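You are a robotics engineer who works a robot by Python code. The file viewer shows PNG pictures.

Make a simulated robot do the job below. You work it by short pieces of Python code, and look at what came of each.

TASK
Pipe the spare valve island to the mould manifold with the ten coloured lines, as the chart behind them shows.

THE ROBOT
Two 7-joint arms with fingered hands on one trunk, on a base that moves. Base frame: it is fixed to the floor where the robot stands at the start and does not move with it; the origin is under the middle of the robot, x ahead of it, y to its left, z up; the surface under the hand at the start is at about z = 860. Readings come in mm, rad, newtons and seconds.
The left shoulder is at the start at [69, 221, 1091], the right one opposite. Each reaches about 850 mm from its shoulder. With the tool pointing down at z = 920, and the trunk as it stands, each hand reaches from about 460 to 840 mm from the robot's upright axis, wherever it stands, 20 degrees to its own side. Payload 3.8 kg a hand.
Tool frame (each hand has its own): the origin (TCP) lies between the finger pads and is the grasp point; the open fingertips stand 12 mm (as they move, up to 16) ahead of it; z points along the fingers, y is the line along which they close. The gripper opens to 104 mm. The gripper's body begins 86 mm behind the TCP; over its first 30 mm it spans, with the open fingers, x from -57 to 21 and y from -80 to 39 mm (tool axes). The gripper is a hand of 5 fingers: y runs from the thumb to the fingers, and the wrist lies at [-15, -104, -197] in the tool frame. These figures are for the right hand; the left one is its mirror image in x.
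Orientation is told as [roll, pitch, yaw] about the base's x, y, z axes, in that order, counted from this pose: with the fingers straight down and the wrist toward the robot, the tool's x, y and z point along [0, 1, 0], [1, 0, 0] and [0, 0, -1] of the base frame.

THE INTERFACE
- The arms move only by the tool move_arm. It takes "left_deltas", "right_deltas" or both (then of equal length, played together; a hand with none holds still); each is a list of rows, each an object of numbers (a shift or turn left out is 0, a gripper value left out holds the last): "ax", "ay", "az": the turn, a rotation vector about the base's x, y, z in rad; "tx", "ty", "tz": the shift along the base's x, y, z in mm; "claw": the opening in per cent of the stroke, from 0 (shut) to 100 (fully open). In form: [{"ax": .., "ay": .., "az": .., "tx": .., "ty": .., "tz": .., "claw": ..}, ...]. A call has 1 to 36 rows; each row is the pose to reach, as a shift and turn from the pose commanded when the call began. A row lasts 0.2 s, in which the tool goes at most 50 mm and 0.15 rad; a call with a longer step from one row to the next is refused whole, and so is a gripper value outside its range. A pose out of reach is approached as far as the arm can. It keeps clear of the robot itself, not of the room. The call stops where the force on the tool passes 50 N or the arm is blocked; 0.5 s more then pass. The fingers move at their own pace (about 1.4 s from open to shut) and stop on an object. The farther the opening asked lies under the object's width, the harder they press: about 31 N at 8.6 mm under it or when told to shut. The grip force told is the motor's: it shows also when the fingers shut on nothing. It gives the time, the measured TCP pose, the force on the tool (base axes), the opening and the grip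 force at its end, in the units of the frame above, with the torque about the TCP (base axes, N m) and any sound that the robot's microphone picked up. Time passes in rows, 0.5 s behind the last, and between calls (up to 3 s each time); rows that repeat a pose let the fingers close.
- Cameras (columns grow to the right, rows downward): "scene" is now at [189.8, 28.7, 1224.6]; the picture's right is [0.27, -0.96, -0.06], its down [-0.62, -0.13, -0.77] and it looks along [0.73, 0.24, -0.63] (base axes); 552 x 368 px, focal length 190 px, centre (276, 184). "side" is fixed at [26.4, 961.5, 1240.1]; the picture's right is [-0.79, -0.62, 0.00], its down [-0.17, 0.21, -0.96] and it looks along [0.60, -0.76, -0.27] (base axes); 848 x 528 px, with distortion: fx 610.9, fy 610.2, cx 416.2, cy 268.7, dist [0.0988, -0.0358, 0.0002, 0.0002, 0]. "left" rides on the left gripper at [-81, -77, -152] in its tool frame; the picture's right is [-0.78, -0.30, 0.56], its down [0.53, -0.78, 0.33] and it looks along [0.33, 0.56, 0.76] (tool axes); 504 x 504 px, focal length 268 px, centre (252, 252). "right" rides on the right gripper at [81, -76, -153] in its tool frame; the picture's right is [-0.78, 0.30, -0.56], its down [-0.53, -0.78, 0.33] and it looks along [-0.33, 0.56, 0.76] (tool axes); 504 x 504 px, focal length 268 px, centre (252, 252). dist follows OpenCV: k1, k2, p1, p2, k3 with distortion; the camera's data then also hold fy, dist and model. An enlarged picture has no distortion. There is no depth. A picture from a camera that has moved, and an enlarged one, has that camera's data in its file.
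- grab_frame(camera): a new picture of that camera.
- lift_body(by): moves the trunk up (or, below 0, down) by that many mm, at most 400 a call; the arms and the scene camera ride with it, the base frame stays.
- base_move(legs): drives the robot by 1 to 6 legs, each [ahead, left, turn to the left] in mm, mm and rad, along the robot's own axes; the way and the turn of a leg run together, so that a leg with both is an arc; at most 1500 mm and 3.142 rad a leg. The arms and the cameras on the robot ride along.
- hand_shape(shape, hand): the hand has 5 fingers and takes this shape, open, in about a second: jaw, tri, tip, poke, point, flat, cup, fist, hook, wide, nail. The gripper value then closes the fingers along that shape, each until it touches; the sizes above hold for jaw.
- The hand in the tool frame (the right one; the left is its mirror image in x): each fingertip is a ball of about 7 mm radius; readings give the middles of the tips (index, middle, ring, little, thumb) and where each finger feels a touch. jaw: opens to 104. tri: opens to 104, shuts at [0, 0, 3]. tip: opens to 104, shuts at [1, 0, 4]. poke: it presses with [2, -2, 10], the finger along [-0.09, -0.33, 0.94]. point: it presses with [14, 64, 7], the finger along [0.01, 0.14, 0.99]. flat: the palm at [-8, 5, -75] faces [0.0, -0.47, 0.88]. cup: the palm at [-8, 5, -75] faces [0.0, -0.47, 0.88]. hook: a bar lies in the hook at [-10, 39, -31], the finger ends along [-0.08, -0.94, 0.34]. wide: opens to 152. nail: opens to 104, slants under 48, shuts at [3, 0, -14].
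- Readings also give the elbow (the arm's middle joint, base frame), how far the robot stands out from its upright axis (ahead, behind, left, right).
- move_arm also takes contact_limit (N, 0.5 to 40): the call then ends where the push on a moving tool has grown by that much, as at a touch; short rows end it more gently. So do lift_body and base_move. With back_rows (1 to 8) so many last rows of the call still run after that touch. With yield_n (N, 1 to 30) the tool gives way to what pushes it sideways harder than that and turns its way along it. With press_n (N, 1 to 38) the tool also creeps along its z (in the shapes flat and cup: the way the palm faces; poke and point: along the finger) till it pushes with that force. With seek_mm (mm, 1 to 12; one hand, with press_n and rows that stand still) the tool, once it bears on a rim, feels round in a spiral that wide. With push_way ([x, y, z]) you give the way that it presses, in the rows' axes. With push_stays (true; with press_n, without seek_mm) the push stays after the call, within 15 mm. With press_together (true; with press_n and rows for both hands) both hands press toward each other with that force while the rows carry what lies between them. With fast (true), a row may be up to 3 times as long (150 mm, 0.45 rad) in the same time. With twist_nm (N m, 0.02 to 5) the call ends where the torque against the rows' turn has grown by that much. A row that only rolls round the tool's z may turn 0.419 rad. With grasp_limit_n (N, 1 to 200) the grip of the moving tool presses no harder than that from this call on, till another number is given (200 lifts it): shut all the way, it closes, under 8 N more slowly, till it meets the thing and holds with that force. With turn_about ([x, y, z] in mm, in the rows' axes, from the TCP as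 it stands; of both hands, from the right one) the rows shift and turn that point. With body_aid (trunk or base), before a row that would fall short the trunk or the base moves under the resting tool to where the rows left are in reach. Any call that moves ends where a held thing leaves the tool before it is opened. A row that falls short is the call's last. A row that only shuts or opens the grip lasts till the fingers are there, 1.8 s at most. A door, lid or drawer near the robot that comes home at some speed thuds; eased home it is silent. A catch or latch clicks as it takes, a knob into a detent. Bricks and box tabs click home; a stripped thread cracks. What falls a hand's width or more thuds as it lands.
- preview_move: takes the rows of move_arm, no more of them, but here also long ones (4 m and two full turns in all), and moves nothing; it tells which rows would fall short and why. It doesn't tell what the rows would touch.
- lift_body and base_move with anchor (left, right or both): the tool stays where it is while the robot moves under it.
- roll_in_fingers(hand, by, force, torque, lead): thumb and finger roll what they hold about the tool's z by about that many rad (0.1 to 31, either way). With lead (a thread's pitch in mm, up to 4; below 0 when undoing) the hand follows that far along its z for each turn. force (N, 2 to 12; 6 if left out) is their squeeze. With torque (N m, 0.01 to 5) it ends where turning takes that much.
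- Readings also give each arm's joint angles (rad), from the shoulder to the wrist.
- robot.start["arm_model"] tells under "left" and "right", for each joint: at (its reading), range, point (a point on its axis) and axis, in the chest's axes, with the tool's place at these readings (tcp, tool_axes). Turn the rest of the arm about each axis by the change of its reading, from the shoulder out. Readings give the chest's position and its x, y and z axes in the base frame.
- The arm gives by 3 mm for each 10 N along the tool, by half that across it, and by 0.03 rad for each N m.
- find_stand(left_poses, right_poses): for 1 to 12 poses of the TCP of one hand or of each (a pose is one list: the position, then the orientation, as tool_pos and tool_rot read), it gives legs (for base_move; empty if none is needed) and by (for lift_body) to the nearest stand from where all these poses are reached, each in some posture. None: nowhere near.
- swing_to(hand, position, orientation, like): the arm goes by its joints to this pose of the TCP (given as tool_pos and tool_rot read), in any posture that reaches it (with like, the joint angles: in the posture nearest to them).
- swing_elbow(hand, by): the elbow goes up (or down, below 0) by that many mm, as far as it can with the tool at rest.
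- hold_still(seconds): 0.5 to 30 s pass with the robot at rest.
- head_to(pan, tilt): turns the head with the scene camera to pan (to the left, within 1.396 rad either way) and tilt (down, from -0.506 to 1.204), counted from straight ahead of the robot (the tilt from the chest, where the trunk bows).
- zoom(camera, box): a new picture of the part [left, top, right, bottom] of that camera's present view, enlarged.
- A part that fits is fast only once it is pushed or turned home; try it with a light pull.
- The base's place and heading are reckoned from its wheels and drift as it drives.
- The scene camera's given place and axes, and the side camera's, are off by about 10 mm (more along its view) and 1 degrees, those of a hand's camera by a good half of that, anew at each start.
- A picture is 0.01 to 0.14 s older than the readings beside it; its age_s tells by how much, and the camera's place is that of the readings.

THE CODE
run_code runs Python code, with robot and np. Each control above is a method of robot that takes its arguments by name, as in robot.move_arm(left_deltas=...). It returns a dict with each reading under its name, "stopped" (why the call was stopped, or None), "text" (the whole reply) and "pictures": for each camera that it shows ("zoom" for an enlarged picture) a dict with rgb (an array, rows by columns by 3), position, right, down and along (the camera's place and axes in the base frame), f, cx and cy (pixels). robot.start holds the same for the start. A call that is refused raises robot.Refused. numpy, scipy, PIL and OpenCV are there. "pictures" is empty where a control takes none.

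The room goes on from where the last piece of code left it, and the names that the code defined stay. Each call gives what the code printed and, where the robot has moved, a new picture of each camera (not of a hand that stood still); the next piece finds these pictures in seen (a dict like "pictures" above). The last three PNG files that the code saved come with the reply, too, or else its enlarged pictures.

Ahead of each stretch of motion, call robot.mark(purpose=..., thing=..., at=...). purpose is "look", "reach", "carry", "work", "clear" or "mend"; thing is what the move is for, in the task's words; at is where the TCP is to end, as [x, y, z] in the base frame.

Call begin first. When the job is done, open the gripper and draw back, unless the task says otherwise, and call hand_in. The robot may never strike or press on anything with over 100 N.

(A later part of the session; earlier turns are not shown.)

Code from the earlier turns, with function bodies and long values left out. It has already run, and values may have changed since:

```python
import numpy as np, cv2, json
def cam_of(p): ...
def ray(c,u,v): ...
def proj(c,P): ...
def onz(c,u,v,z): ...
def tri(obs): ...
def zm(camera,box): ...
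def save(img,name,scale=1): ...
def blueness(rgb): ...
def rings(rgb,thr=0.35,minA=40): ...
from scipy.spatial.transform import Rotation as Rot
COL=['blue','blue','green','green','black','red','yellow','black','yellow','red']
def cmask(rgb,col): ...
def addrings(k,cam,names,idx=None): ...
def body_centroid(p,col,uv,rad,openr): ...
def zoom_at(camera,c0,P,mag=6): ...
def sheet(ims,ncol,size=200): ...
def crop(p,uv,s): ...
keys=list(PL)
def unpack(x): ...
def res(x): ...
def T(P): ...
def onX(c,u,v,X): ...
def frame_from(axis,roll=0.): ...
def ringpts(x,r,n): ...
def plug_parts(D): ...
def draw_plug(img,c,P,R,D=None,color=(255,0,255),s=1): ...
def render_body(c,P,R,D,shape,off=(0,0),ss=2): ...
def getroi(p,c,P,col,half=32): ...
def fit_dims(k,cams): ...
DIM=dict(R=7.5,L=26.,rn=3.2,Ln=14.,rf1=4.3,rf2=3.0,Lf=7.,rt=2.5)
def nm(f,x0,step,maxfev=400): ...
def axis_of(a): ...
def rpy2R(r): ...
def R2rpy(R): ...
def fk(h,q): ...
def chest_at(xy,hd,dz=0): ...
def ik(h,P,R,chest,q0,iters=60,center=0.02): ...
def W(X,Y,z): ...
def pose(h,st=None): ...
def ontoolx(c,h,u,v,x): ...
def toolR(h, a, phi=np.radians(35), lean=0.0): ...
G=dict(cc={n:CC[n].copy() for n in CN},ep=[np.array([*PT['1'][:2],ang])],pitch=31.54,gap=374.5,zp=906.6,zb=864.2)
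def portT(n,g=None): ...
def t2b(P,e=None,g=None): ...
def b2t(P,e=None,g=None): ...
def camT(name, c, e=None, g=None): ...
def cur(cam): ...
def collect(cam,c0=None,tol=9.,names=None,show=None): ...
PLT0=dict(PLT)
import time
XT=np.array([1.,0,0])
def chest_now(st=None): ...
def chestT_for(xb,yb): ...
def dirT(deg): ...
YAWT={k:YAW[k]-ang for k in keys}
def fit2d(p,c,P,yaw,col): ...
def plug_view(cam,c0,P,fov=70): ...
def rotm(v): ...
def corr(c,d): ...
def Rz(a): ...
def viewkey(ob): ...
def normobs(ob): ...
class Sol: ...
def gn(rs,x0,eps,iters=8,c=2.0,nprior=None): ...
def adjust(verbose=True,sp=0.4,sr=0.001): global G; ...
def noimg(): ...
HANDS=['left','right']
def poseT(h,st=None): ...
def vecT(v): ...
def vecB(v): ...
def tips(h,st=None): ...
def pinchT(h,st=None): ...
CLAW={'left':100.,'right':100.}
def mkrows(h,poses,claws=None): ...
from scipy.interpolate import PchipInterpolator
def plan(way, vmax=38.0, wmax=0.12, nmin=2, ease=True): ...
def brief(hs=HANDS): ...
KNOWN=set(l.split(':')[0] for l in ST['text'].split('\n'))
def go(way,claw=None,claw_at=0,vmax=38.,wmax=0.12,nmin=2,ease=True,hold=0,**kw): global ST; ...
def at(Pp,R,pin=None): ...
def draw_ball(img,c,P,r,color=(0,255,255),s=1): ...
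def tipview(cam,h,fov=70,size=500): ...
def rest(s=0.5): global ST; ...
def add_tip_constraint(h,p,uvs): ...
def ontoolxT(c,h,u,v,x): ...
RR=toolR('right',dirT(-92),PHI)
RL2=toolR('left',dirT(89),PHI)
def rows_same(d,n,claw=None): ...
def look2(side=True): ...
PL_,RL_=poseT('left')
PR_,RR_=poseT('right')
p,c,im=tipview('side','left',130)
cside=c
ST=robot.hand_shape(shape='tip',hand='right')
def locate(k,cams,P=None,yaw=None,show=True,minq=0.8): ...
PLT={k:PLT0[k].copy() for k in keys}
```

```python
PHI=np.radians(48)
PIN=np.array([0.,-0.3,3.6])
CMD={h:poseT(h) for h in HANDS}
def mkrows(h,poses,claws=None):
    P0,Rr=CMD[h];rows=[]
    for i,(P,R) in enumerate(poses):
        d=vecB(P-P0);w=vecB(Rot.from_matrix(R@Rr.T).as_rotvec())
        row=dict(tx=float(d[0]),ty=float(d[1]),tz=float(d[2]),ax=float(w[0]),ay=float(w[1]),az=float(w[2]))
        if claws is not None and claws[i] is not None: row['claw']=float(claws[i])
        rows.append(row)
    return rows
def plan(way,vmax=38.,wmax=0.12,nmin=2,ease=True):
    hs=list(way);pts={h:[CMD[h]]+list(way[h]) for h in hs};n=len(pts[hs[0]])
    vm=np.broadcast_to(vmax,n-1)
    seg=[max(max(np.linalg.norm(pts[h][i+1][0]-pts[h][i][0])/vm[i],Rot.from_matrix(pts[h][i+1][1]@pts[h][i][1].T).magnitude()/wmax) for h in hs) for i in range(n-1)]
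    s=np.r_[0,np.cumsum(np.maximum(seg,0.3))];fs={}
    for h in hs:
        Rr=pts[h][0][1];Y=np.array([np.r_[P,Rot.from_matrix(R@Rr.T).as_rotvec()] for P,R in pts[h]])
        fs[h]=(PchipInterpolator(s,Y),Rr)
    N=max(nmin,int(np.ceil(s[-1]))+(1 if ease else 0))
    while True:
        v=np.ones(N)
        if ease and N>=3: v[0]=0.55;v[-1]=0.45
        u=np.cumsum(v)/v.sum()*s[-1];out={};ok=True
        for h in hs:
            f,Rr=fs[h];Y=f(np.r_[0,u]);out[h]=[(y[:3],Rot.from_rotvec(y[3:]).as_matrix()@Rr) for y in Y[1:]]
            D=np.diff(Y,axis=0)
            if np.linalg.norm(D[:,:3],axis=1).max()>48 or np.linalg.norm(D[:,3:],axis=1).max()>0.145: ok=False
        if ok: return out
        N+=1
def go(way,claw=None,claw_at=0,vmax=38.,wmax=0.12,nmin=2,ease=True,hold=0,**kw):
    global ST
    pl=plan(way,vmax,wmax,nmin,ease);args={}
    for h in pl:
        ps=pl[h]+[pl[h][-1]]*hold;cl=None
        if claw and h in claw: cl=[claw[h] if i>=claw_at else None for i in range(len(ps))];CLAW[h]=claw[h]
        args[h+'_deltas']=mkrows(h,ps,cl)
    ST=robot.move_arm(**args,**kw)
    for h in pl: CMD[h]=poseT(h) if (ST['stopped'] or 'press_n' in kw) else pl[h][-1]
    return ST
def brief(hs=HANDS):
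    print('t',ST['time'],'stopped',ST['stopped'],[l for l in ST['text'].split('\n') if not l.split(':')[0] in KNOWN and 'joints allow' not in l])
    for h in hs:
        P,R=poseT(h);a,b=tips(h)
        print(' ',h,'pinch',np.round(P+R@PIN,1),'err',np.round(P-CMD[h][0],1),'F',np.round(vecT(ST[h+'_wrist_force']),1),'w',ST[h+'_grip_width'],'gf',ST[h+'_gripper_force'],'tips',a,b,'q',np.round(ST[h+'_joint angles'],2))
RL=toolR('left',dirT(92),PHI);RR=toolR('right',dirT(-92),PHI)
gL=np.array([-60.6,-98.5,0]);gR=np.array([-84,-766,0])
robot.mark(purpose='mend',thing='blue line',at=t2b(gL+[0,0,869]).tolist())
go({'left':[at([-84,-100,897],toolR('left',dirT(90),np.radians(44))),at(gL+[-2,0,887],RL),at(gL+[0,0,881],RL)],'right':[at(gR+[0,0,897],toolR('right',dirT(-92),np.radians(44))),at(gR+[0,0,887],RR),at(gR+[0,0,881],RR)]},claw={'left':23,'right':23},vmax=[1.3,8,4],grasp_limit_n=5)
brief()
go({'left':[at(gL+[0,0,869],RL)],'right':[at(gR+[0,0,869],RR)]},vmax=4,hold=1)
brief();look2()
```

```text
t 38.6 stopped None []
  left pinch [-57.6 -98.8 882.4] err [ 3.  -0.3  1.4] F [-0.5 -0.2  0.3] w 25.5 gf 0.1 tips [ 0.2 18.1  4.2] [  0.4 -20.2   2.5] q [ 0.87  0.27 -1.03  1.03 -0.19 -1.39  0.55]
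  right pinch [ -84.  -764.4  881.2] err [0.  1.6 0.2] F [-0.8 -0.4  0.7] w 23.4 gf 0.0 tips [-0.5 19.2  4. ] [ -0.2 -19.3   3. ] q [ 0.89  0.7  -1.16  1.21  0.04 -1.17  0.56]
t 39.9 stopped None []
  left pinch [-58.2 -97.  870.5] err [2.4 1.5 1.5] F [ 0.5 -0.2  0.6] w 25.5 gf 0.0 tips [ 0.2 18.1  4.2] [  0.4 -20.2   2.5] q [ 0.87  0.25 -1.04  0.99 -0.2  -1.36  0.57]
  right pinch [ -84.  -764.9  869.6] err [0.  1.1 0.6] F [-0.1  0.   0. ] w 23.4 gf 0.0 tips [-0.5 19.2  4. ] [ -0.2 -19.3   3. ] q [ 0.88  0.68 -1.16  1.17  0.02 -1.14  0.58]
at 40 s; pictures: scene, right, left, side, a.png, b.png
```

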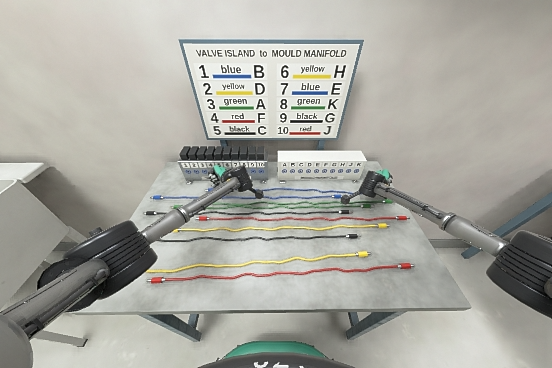

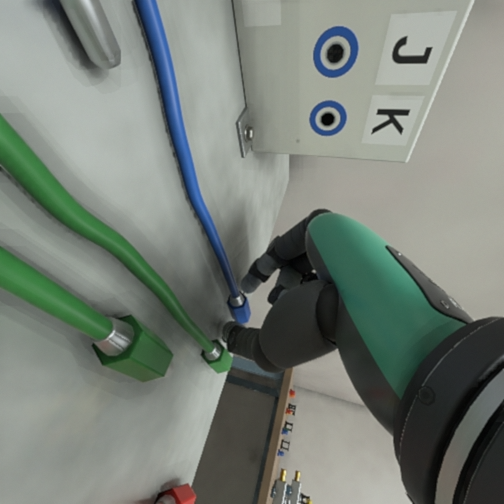

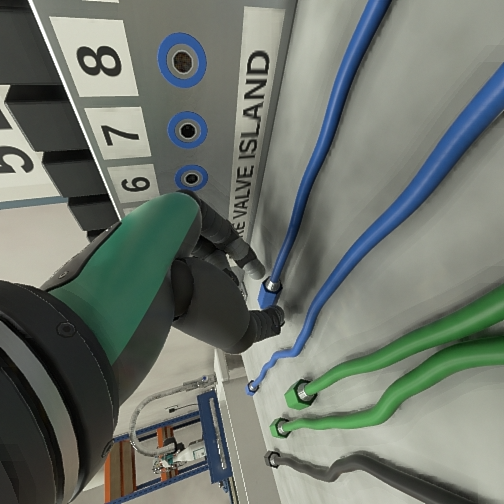

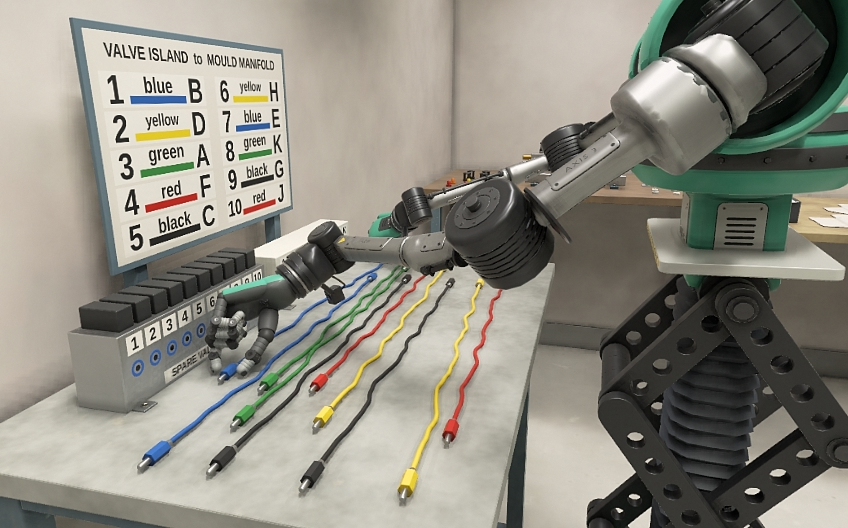

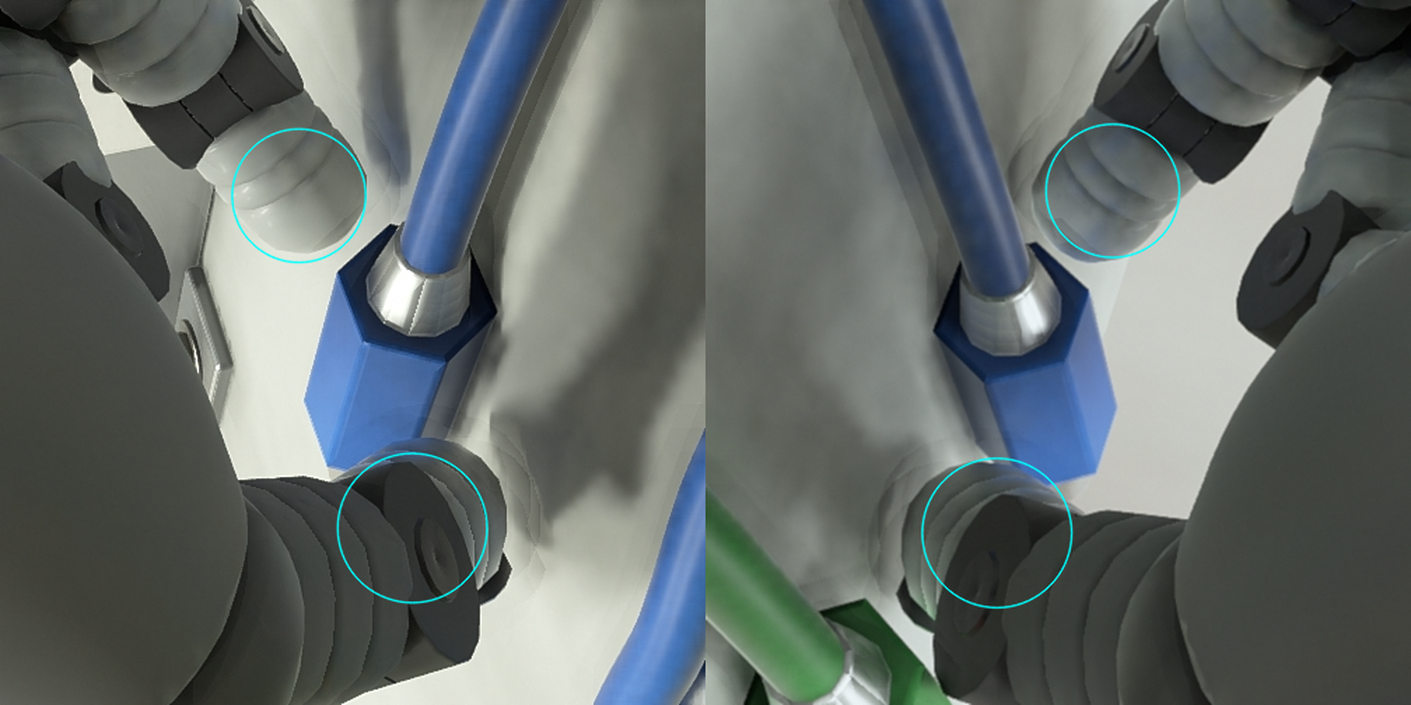

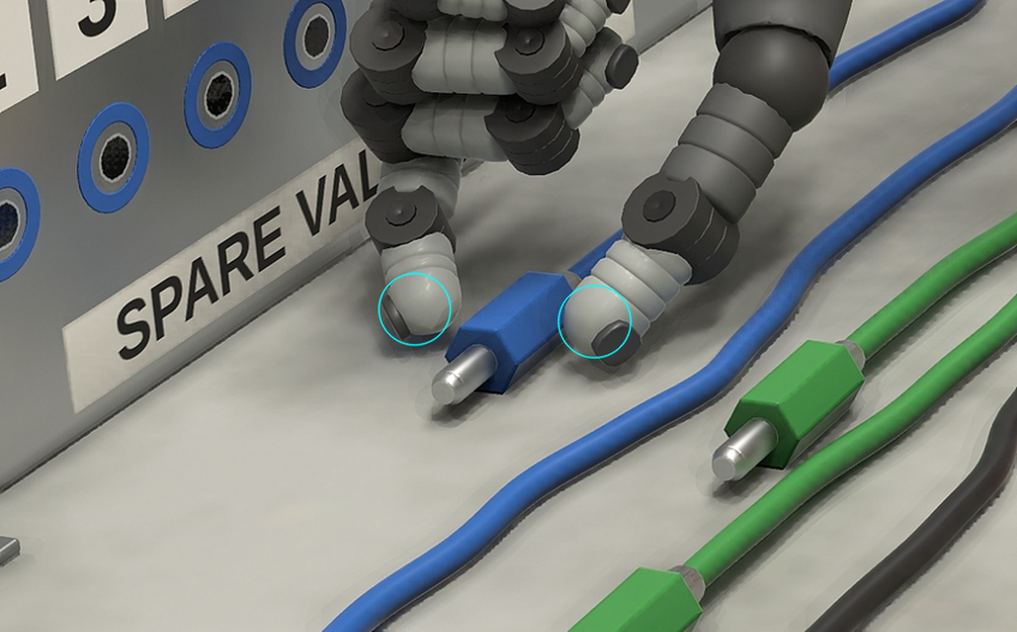

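```python
ld=rows_same([-1.5,-1.5,-1.5],4)+rows_same([-1.5,-1.5,-1.5],7,0)
rd=rows_same([0,-0.5,-1],4)+rows_same([0,-0.5,-1],7,0)
ST=robot.move_arm(left_deltas=ld,right_deltas=rd,grasp_limit_n=5,press_n=4,push_way=[0,0,-1])
CMD={h:poseT(h) for h in HANDS}
brief();look2()
```

```text
t 42.7 stopped None ['left_mean force: [1.01, 0.28, 4.19]', 'left_touch: [[-2.1, 10.3, 8.0], -, -, -, [-0.9, -8.0, 5.1]]', 'right_mean force: [0.66, 0.35, 4.59]', 'right_touch: [[1.7, 10.4, 8.2], -, -, -, [1.9, -8.2, 4.6]]']
  left pinch [ -61.  -101.1  867.9] err [0. 0. 0.] F [1.2 0.1 4.3] w 6.7 gf 5.2 tips [ 0.  12.1  4.9] [ -0.1 -13.2   2.6] q [ 0.86  0.25 -1.04  0.99 -0.21 -1.36  0.58]
  right pinch [ -83.6 -765.1  869.2] err [0. 0. 0.] F [-0.2 -0.1  4.3] w 8.0 gf 5.7 tips [ 1.1 11.7  4.3] [ -0.1 -13.5   3.1] q [ 0.88  0.68 -1.16  1.16  0.01 -1.14  0.58]
at 43 s; pictures: scene, right, left, side, a.png, b.png
```

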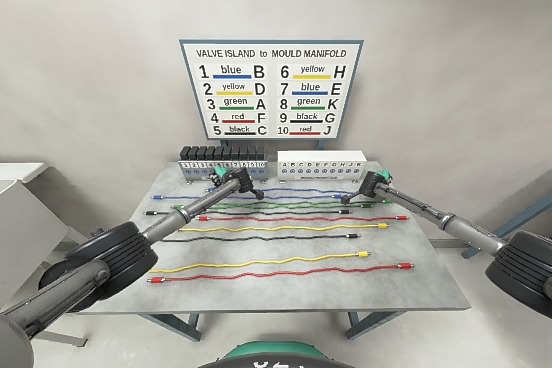

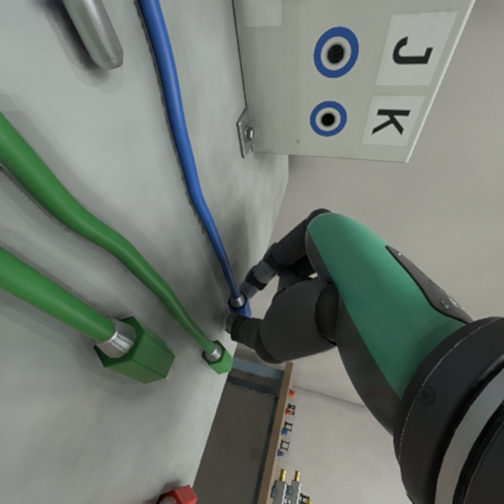

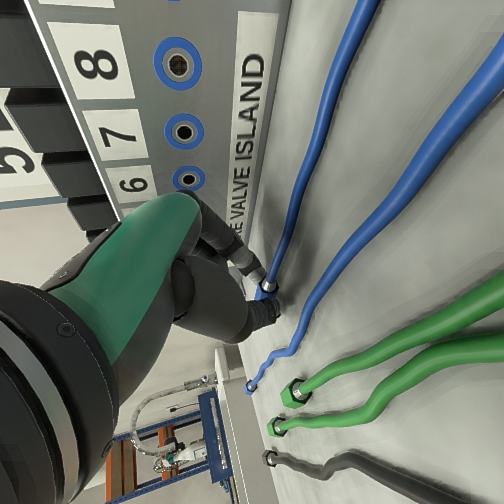

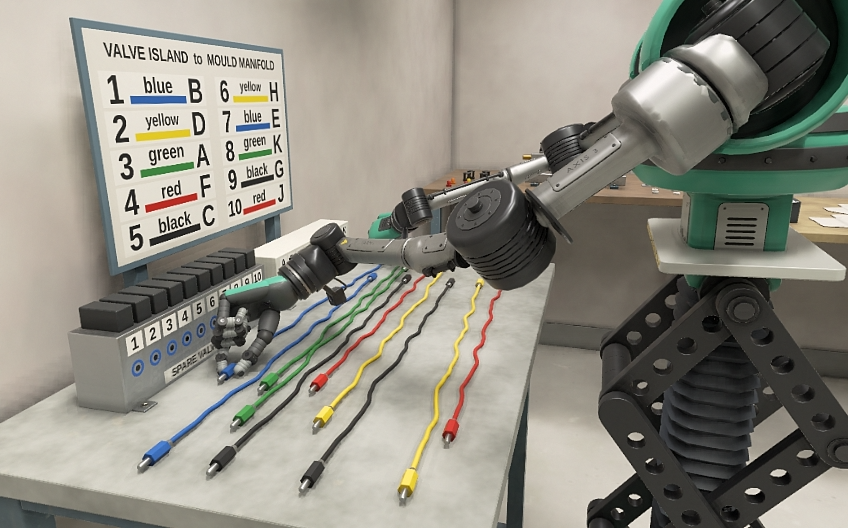

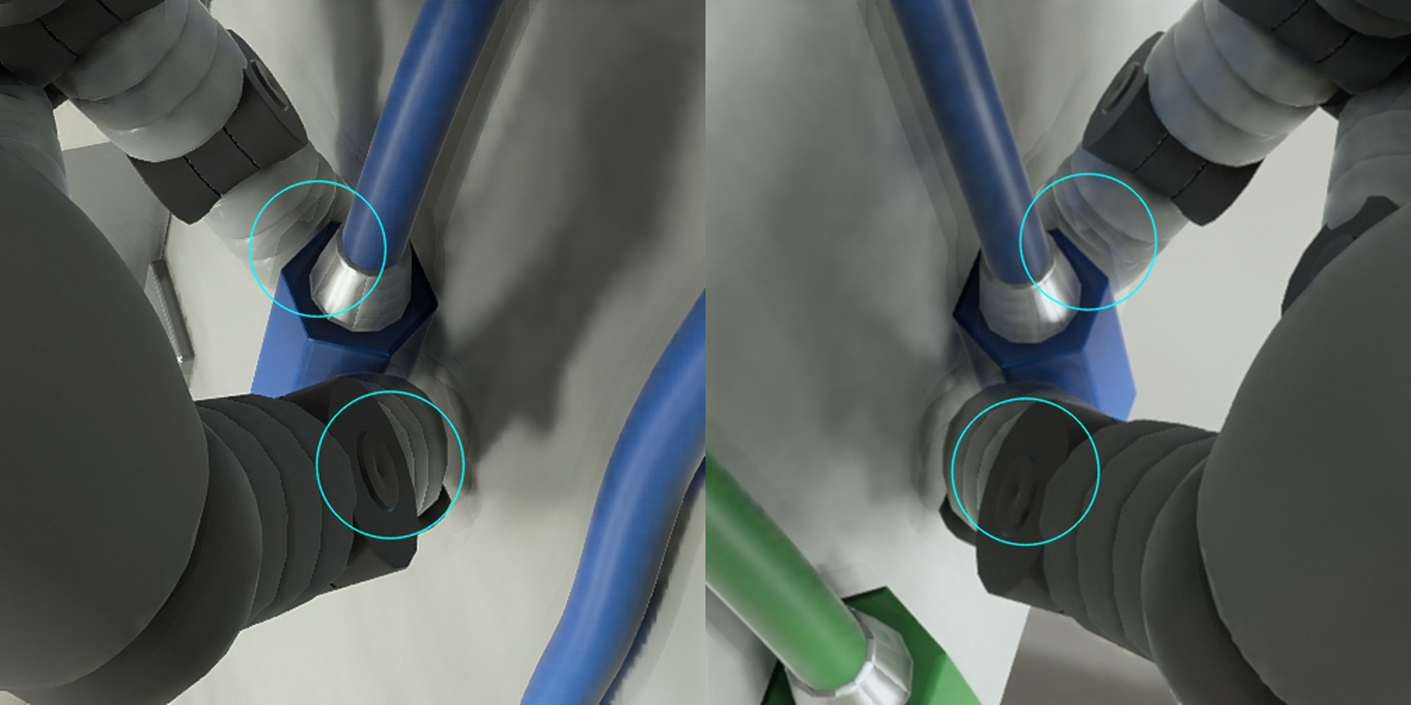

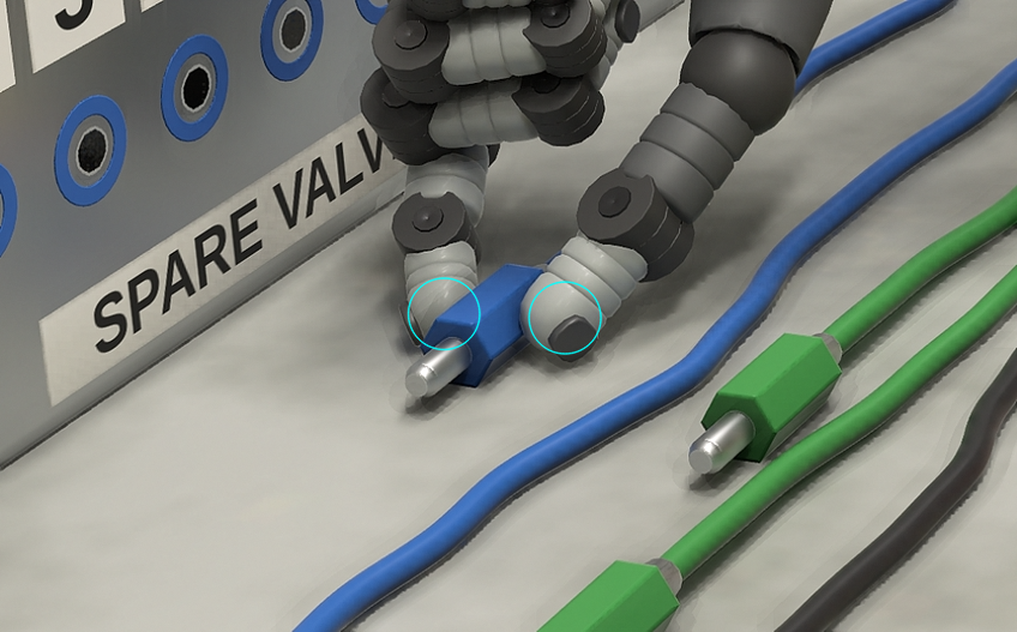

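```python
robot.mark(purpose='carry',thing='blue line',at=t2b(portT('7')-20*XT).tolist())
go({'left':[(CMD['left'][0]+[-3,-1,20],CMD['left'][1])],'right':[(CMD['right'][0]+[0,1,20],CMD['right'][1])]},vmax=5,hold=2)
brief();look2()
```

```text
t 44.4 stopped None ['left_mean force: [0.24, -0.1, -0.6]', 'left_touch: [[-1.0, 7.1, 5.0], -, -, -, [-0.8, -7.5, 4.4]]', 'right_mean force: [-0.2, -0.44, 0.02]', 'right_touch: [[1.1, 5.9, 4.4], -, -, -, [2.1, -7.9, 4.7]]']
  left pinch [ -63.3 -102.4  886.4] err [ 0.7 -0.3 -1.5] F [ 1.1 -0.5 -0.4] w 9.1 gf 3.3 tips [-0.9 11.8  3.9] [ -0.1 -13.2   2.6] q [ 0.86  0.28 -1.03  1.08 -0.2  -1.42  0.54]
  right pinch [ -84.2 -765.   887. ] err [-0.6 -0.8 -2.2] F [ 0.2  0.4 -0.2] w 6.6 gf 2.6 tips [ 0.7 10.9  5.1] [ -0.9 -13.3   2.9] q [ 0.88  0.71 -1.14  1.23  0.04 -1.18  0.55]
at 45 s; pictures: scene, right, left, side, a.png, b.png
```

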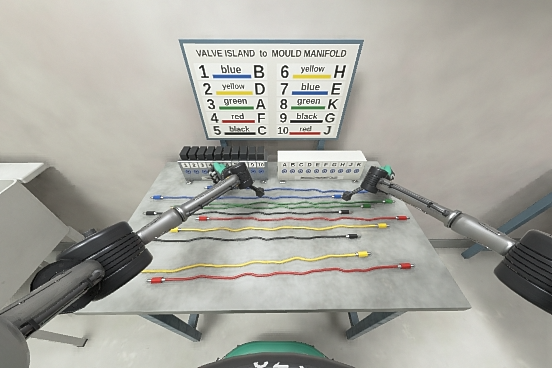

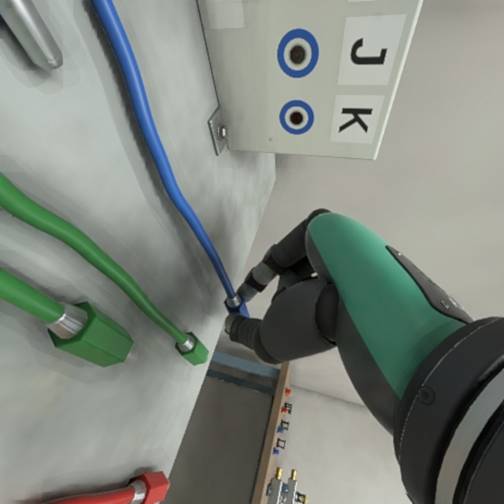

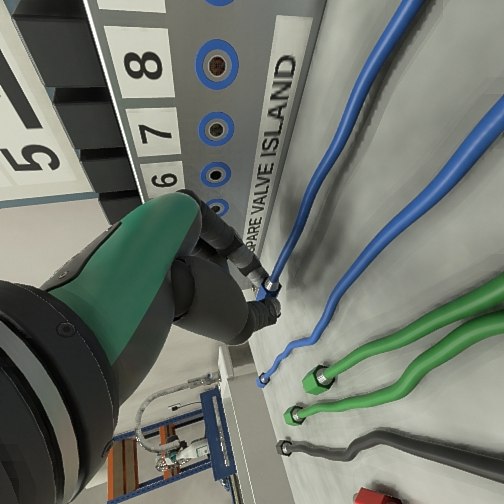

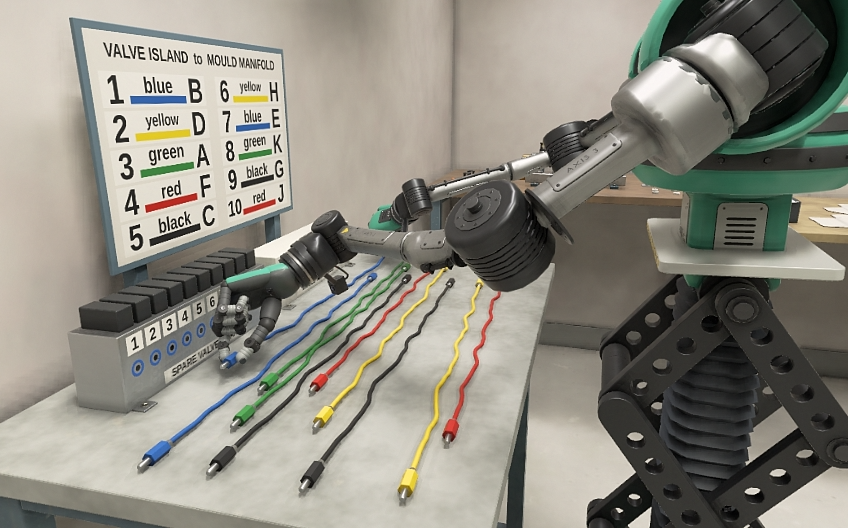

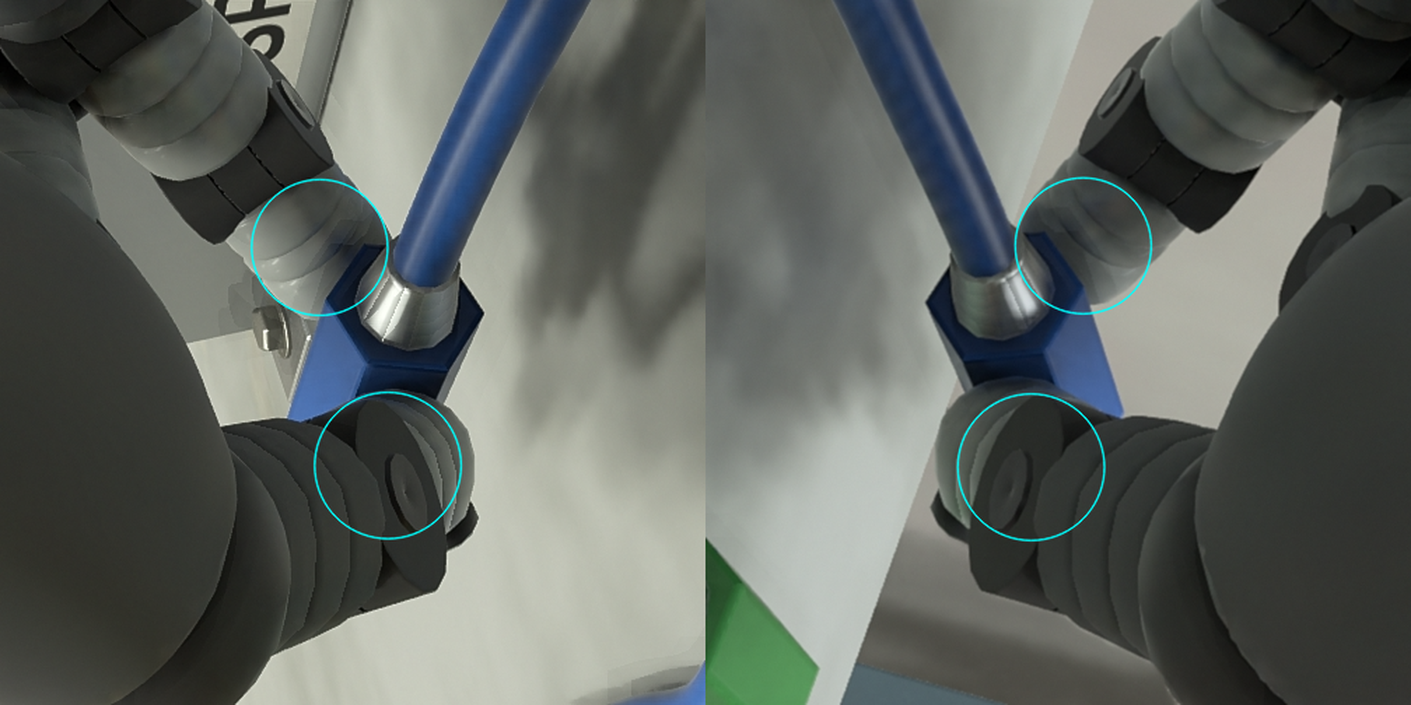

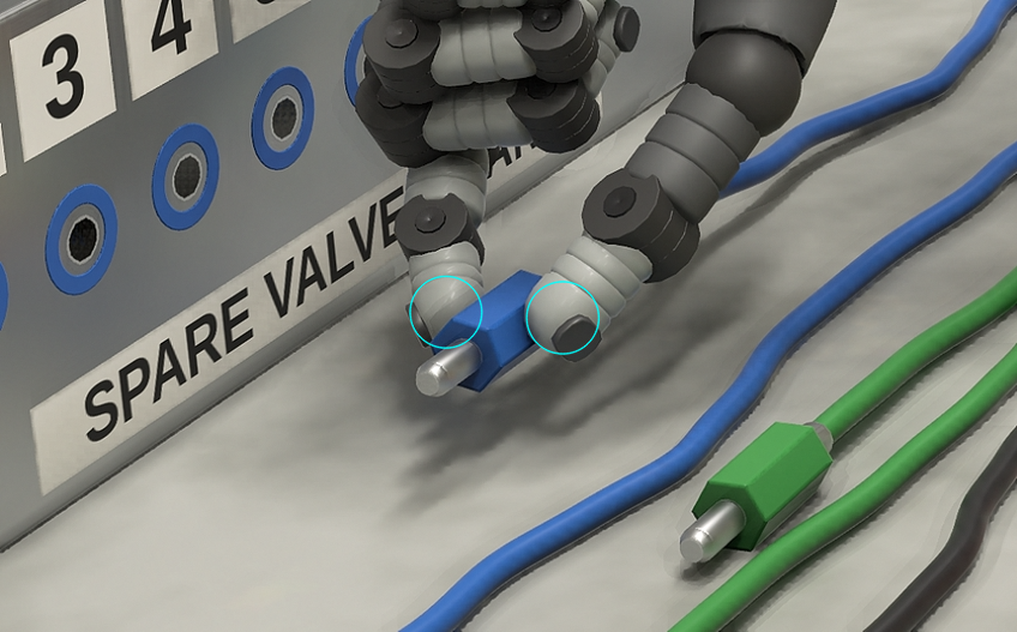

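```python
def hand_caps(h):
    P,R=poseT(h);a,b=tips(h);s=1 if h=='right' else -1
    def w(p): return P+R@np.array(p,float)
    idip=a+[0.5*s,7.5,-15];ipip=np.array([4*s,34,-34]);imcp=np.array([8*s,33,-79])
    tip_=b+[1*s,-12.5,-21];tmp=np.array([0,-40,-53.]);tb=np.array([0,-36,-100.])
    caps=[(a,idip,7.2),(idip,idip,10.5),(idip,ipip,8.5),(ipip,imcp,10),(b,tip_,8.2),(tip_,tip_,12),(tip_,tmp,9.5),(tmp,tb,16)]
    for x,yp,zp in [(-10,35,-28),(-27,27,-35),(-43,17,-46)]:
        caps+=[([x*s,yp,zp],[x*s,yp-30,zp-2],9),([x*s,yp,zp],[x*s,yp+3,-80],9),([x*s,yp-30,zp-2],[x*s*.9,yp-38,zp-18],8)]
    caps+=[([-15*s,10,-95],[-15*s,-60,-150],36),([-15*s,-60,-150],[-15*s,-104,-197],40)]
    return [(w(p),w(q),r) for p,q,r in caps]
def occluded(o,pts,caps):
    # rays from o to pts against capsules
    d=pts-o;L=np.linalg.norm(d,axis=1);d=d/L[:,None];occ=np.zeros(len(pts),bool)
    for p,q,r in caps:
        n=max(1,int(np.linalg.norm(q-p)/r*2)+1)
        C=p+(q-p)*np.linspace(0,1,n)[:,None]-o
        t=d@C.T;d2=(C*C).sum(1)[None]-t*t
        occ|=((d2<r*r)&(t>0)&(t-np.sqrt(np.maximum(r*r-d2,0))<L[:,None]-1.5)).any(1)
    return occ
def edge_samples(o,D=None):
    # o: the camera's place in the plug's frame; gives points, tangents, weights
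    D=D or DIM;L=D['L']/2;R=D['R'];pts=[];tan=[];wt=[]
    def seg(a,b,w,step=1.0):
        a=np.array(a,float);b=np.array(b,float);n=max(2,int(np.linalg.norm(b-a)/step));t=(np.arange(n)+.5)/n
        pts.extend(a+(b-a)*t[:,None]);tan.extend([(b-a)/np.linalg.norm(b-a)]*n);wt.extend([w]*n)
    C=ringpts(0,R,6);Nn=[(C[i]+C[(i+1)%6])/np.linalg.norm(C[i]+C[(i+1)%6]) for i in range(6)]
    fv=[(o-C[i])@Nn[i]>0 for i in range(6)];X=np.array([L,0,0])
    for i in range(6):
        if fv[i] or fv[i-1]: seg(C[i]-X,C[i]+X,1. if fv[i]!=fv[i-1] else .6)
        for s in (1,-1):
            ev=s*o[0]>L
            if fv[i] or ev: seg(C[i]+s*X,C[(i+1)%6]+s*X,1. if fv[i]!=ev else .8)
    nb=len(pts)
    v=np.array([0,o[1],o[2]]);v/=np.linalg.norm(v);s_=np.cross([1,0,0],v);e=np.array([1.,0,0])
    for sg in (1,-1):
        seg(e*L+sg*s_*D['rn'],e*(L+D['Ln']-3)+sg*s_*D['rn'],1.3,.7)
        seg(e*(L+D['Ln']-3)+sg*s_*D['rn'],e*(L+D['Ln'])+sg*s_*D['rtip'],1.,.7)
        seg(-e*L+sg*s_*D['rf1'],-e*(L+D['Lf'])+sg*s_*D['rf2'],1.,.7)
    def arc(x,r,a0,a1,w,n=8):
        for t in np.linspace(a0,a1,n):
            pts.append(e*x+r*(v*np.cos(t)+s_*np.sin(t)));tan.append(-v*np.sin(t)+s_*np.cos(t));wt.append(w)
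    if o[0]>L+D['Ln']: arc(L+D['Ln'],D['rtip'],2,2*np.pi-2,1.3)
    else: arc(L+D['Ln'],D['rtip'],-1.1,1.1,1.3)
    arc(-L,D['rf1'],-1.3,1.3,1.,12);arc(-L-D['Lf'],D['rf2'],-1.2,1.2,1.,8)
    pts=np.array(pts);tan=np.array(tan);wt=np.array(wt)
    # hidden by the plug itself
    d=o-pts;d/=np.linalg.norm(d,axis=1)[:,None];hid=np.zeros(len(pts),bool);NN=np.array(Nn)
    for t in np.arange(0.8,45,0.8):
        q=pts+d*t;rr=np.hypot(q[:,1],q[:,2])
        hid|=(np.abs(q[:,0])<L-.2)&((q@NN.T).max(1)<R*.866-.3)
        hid|=(q[:,0]>L)&(q[:,0]<L+D['Ln']-2)&(rr<D['rn']-.4)
        hid|=(q[:,0]<-L)&(q[:,0]>-L-D['Lf'])&(rr<D['rf2']+(D['rf1']-D['rf2'])*(q[:,0]+L+D['Lf'])/D['Lf']-.4)
        hid|=(q[:,0]<-L-D['Lf'])&(rr<D['rt']-.2)
    return pts[~hid],tan[~hid],wt[~hid]
DIM['rtip']=1.9
def grad_maps(rgb,sig):
    a=np.log(rgb.astype(np.float32)+12);a=cv2.GaussianBlur(a,(0,0),sig)
    gx=cv2.Sobel(a,cv2.CV_32F,1,0,ksize=3)/8*sig*2.5;gy=cv2.Sobel(a,cv2.CV_32F,0,1,ksize=3)/8*sig*2.5
    return np.dstack([(gx*gx).sum(-1),(gx*gy).sum(-1),(gy*gy).sum(-1)])
def plugR(x): 
    return frame_from([np.cos(x[3])*np.cos(x[4]),np.sin(x[3])*np.cos(x[4]),np.sin(x[4])],x[5])
def edge_score(x,V,lev):
    R=plugR(x);tot=0
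    for v in V:
        pts,tan,wt=v['S'];c=v['c']
        if len(pts)==0: continue
        P=x[:3]+pts@R.T;uv=proj(c,P);t=proj(c,P+tan@R.T*.2)-uv;ln=np.linalg.norm(t,axis=1);t/=ln[:,None]+1e-9
        g=cv2.remap(v['g'][lev],(uv[:,0]-.5).astype(np.float32)[None],(uv[:,1]-.5).astype(np.float32)[None],cv2.INTER_LINEAR)[0]
        m=np.sqrt(np.maximum(g[:,0]*t[:,1]**2-2*g[:,1]*t[:,0]*t[:,1]+g[:,2]*t[:,0]**2,0))
        al=np.sqrt(np.maximum(g[:,0]*t[:,0]**2+2*g[:,1]*t[:,0]*t[:,1]+g[:,2]*t[:,1]**2,0))
        m=np.maximum(m-0.7*al,0)
        tot+=v['w']*(wt*np.minimum(ln/(.2*v['pxmm']),1)*m/(m+0.35)).sum()
    return tot
def set_samples(x,V,caps):
    R=plugR(x)
    for v in V:
        o=v['c']['position'];pts,tan,wt=edge_samples(R.T@(o-x[:3]));P=x[:3]+pts@R.T
        k=~occluded(o,P,caps)&((P[:,0]<0.3)|(P[:,2]>960));v['S']=(pts[k],tan[k],wt[k])
def make_views(cams,P,fov=75):
    V=[]
    for cam in cams:
        v=plug_view(cam,cam_of(cur(cam)),P,fov)
        if v is None: continue
        p,c=v;pxmm=c['f']/((P-c['position'])@c['along'])
        V.append(dict(cam=cam,p=p,c=c,pxmm=pxmm,w=1. if pxmm>2.5 else .6,g=[grad_maps(p['rgb'],max(s*pxmm,.8)) for s in (1.2,.55,.22)]))
    return V
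SC=np.array([1,1,1,1/18,1/18,1/9])
def fit_plug(V,x0,caps,prior=None,starts=None,seed_=0):
    x0=np.array(x0,float);best=[];rng=np.random.default_rng(seed_)
    pr=prior or (lambda x:0)
    starts=starts or [x0+np.r_[0,0,0,0,0,r] for r in (0,.35,-.35)]+[x0+rng.normal(size=6)*[1.2,1.2,1.2,.07,.12,.3] for i in range(5)]
    for x in starts:
        for lev,st in [(0,1.5),(1,.7)]:
            set_samples(x,V,caps)
            s=nm(lambda d:-edge_score(x+d*SC,V,lev)+pr(x+d*SC),np.zeros(6),np.ones(6)*st,220);x=x+s.x*SC
        best.append((s.fun,x))
    best.sort(key=lambda b:b[0]);out=[]
    for f,x in best[:3]:
        for lev,st in [(1,.4),(2,.3)]:
            set_samples(x,V,caps)
            s=nm(lambda d:-edge_score(x+d*SC,V,lev)+pr(x+d*SC),np.zeros(6),np.ones(6)*st,300);x=x+s.x*SC
        out.append((s.fun,x))
    out.sort(key=lambda b:b[0]);x=out[0][1];x[5]=(x[5]+np.pi/6)%(np.pi/3)-np.pi/6
    set_samples(x,V,caps);return x,[round(-o[0],1) for o in out]
def show_fit(V,x,size=460,mm=62,marks=()):
    ims=[];R=plugR(x)
    for v in V:
        s=size/(mm*v['pxmm']);uv0=proj(v['c'],x[:3]+R[:,0]*3)
        M=np.array([[s,0,size/2-s*uv0[0]+.5*s-.5],[0,s,size/2-s*uv0[1]+.5*s-.5]])
        im=cv2.warpAffine(v['p']['rgb'],M,(size,size),flags=cv2.INTER_CUBIC)
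        im=(255*(im/255.)**.75).astype(np.uint8)
        for q in (proj(v['c'],x[:3]+v['S'][0]@R.T)-uv0)*s+size/2 if len(v['S'][0]) else []:
            cv2.circle(im,(int(q[0]*16-8),int(q[1]*16-8)),14,(255,0,255),-1,cv2.LINE_AA,4)
        for Q in marks:
            q=(proj(v['c'],Q)-uv0)*s+size/2;cv2.drawMarker(im,(int(q[0]),int(q[1])),(0,255,255),cv2.MARKER_CROSS,9,1)
        cv2.putText(im,v['cam'],(5,18),0,.6,(255,255,0),1);ims.append(im)
    return np.hstack(ims)
def nose(h):
    P,R=poseT(h);s=-1 if h=='right' else 1
    return R@np.array([s*np.cos(PHI),0,np.sin(PHI)])
INH={}
def in_hand(h,cams,x0=None,pitch=0.,loose=1.):
    P,R=poseT(h);pin=P+R@PIN
    if x0 is None:
        if h in INH:
            c_,Rp=INH[h];a=R@Rp[:,0];c_=P+R@c_;F=frame_from(a).T@R@Rp;roll=np.arctan2(F[2,1],F[1,1])
        else:
            a=nose(h);c_=pin+a*1.5-[0,0,2.5];roll=0
        x0=np.r_[c_,np.arctan2(a[1],a[0]),np.arcsin(a[2])+pitch,roll]
    V=make_views(cams,x0[:3]);caps=hand_caps('left')+hand_caps('right')
    pr=lambda x:0.25*(((x-x0)[:5]/np.array([2.5,2.5,2.5,.15,.25])/loose)**2).sum()
    x,sc=fit_plug(V,x0,caps,pr);Rp=plugR(x)
    INH[h]=(R.T@(x[:3]-P),R.T@Rp)
    n=nose(h);F=frame_from(n)
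    print(h,'centre',np.round(x[:3],1),'yaw pitch roll',np.round(np.degrees(x[3:]),1),'tip',np.round(x[:3]+Rp[:,0]*27,1),'| pinch->centre (along,side,up)',np.round(Rp.T[0]@(x[:3]-pin),1),np.round(F.T[1:]@(x[:3]-pin),1),'hand yaw/pitch',np.round(np.degrees([np.arctan2(n[1],n[0]),np.arcsin(n[2])]),1),sc)
    return x,V
t0=time.time()
x,V=in_hand('left',['left','side','scene']);a=show_fit(V,x)
x,V=in_hand('right',['right','scene']);b=show_fit(V,x)
save(a,'a.png');save(b,'b.png');print(time.time()-t0)
```

```text
left centre [-64.6 -98.7 884.1] yaw pitch roll [94.1  4.9 -9.7] tip [-66.5 -71.9 886.4] | pinch->centre (along,side,up) 3.5 [ 1.1 -2.3] hand yaw/pitch [92.1 -0.2] [np.float64(111.3), np.float64(111.1), np.float64(110.9)]
right centre [ -87.  -764.7  884.5] yaw pitch roll [-95.1   3.   11.1] tip [ -89.4 -791.5  885.9] | pinch->centre (along,side,up) -0.2 [-2.7 -2.5] hand yaw/pitch [-92.2  -0.1] [np.float64(52.0), np.float64(51.0), np.float64(50.1)]
12.662182331085205
at 45 s; pictures: a.png, b.png
```

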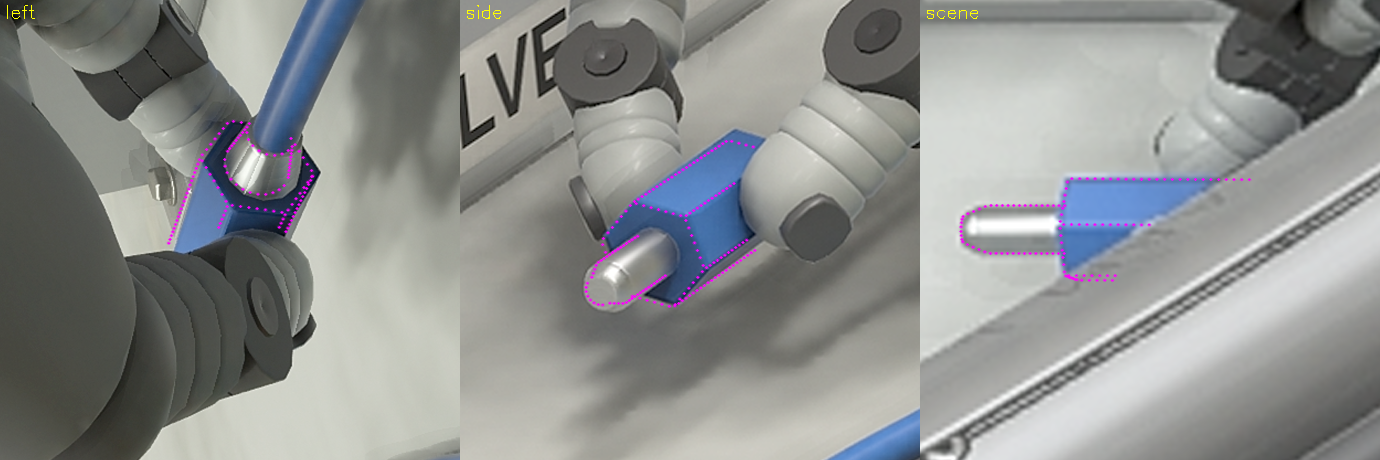

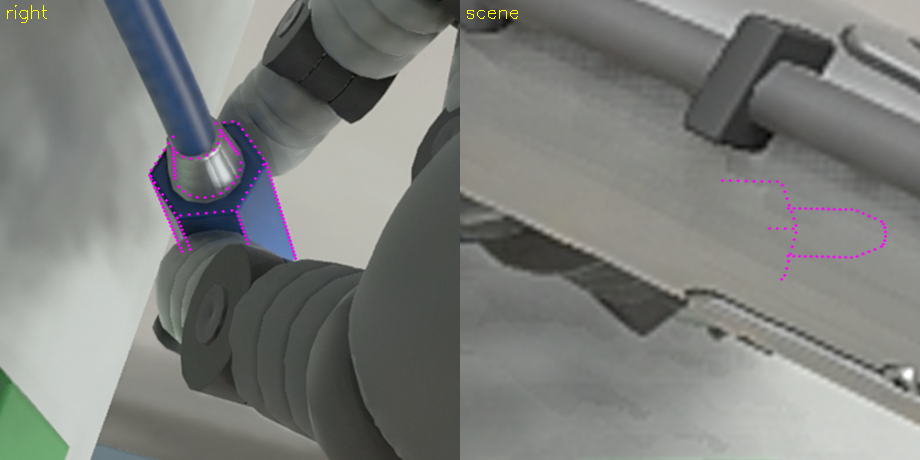

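```python
DIM.update(rf1=4.55,rf2=3.2)
def HL(P,deg,**k): return at(P,toolR('left',dirT(deg),PHI,**k))
def HR(P,deg,**k): return at(P,toolR('right',dirT(deg),PHI,**k))
go({'left':[HL([-80,-108,935],86),HL([-135,-122,985],68),HL([-175,-150,985],42)],
    'right':[HR([-95,-745,935],-86),HR([-140,-690,985],-68),HR([-175,-625,985],-42)]},vmax=24,wmax=0.1)
brief()
x,V=in_hand('left',['left','side']);a=show_fit(V,x)
x,V=in_hand('right',['right']);b=show_fit(V,x)
save(np.hstack([a,b]),'a.png')
```

```text
t 46.2 stopped stopped in row 7 (right hand): the held thing left the tool; the commanded pose is now the measured one ['left_touch: [[-1.7, 6.5, 5.1], -, -, -, [-0.6, -7.4, 4.6]]', 'stopped in row 7 (right hand): the held thing left the tool; the commanded pose is now the measured one']
  left pinch [-104.1 -114.6  967.4] err [0. 0. 0.] F [ 0.7 -0.1 -0.5] w 6.4 gf 4.9 tips [-0.4 12.1  4.9] [ -0.1 -13.2   2.6] q [ 0.78  0.55 -0.98  1.67 -0.09 -1.52  0.32]
  right pinch [-114.5 -719.9  963.3] err [0. 0. 0.] F [ 0.8 -0.4 -0.3] w 0.0 gf 0.0 tips [1.5 4.9 4.6] [-0.1 -9.2  3.5] q [ 0.86  0.96 -1.1   1.72  0.13 -1.23  0.4 ]
left centre [-105.5 -113.4  965.8] yaw pitch roll [ 76.5   9.9 -11.3] tip [-99.3 -87.6 970.4] | pinch->centre (along,side,up) 0.5 [ 1.7 -1.6] hand yaw/pitch [77.5 -0.2] [np.float64(97.0), np.float64(96.6), np.float64(96.1)]
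right centre [-117.  -722.2  962.1] yaw pitch roll [-97.5  -7.8  -0.3] tip [-120.4 -748.7  958.5] | pinch->centre (along,side,up) 2.7 [-2.9 -1.2] hand yaw/pitch [-77.9   0.1] [np.float64(18.9), np.float64(12.9), np.float64(11.8)]
at 47 s; pictures: scene, right, left, side, a.png
```

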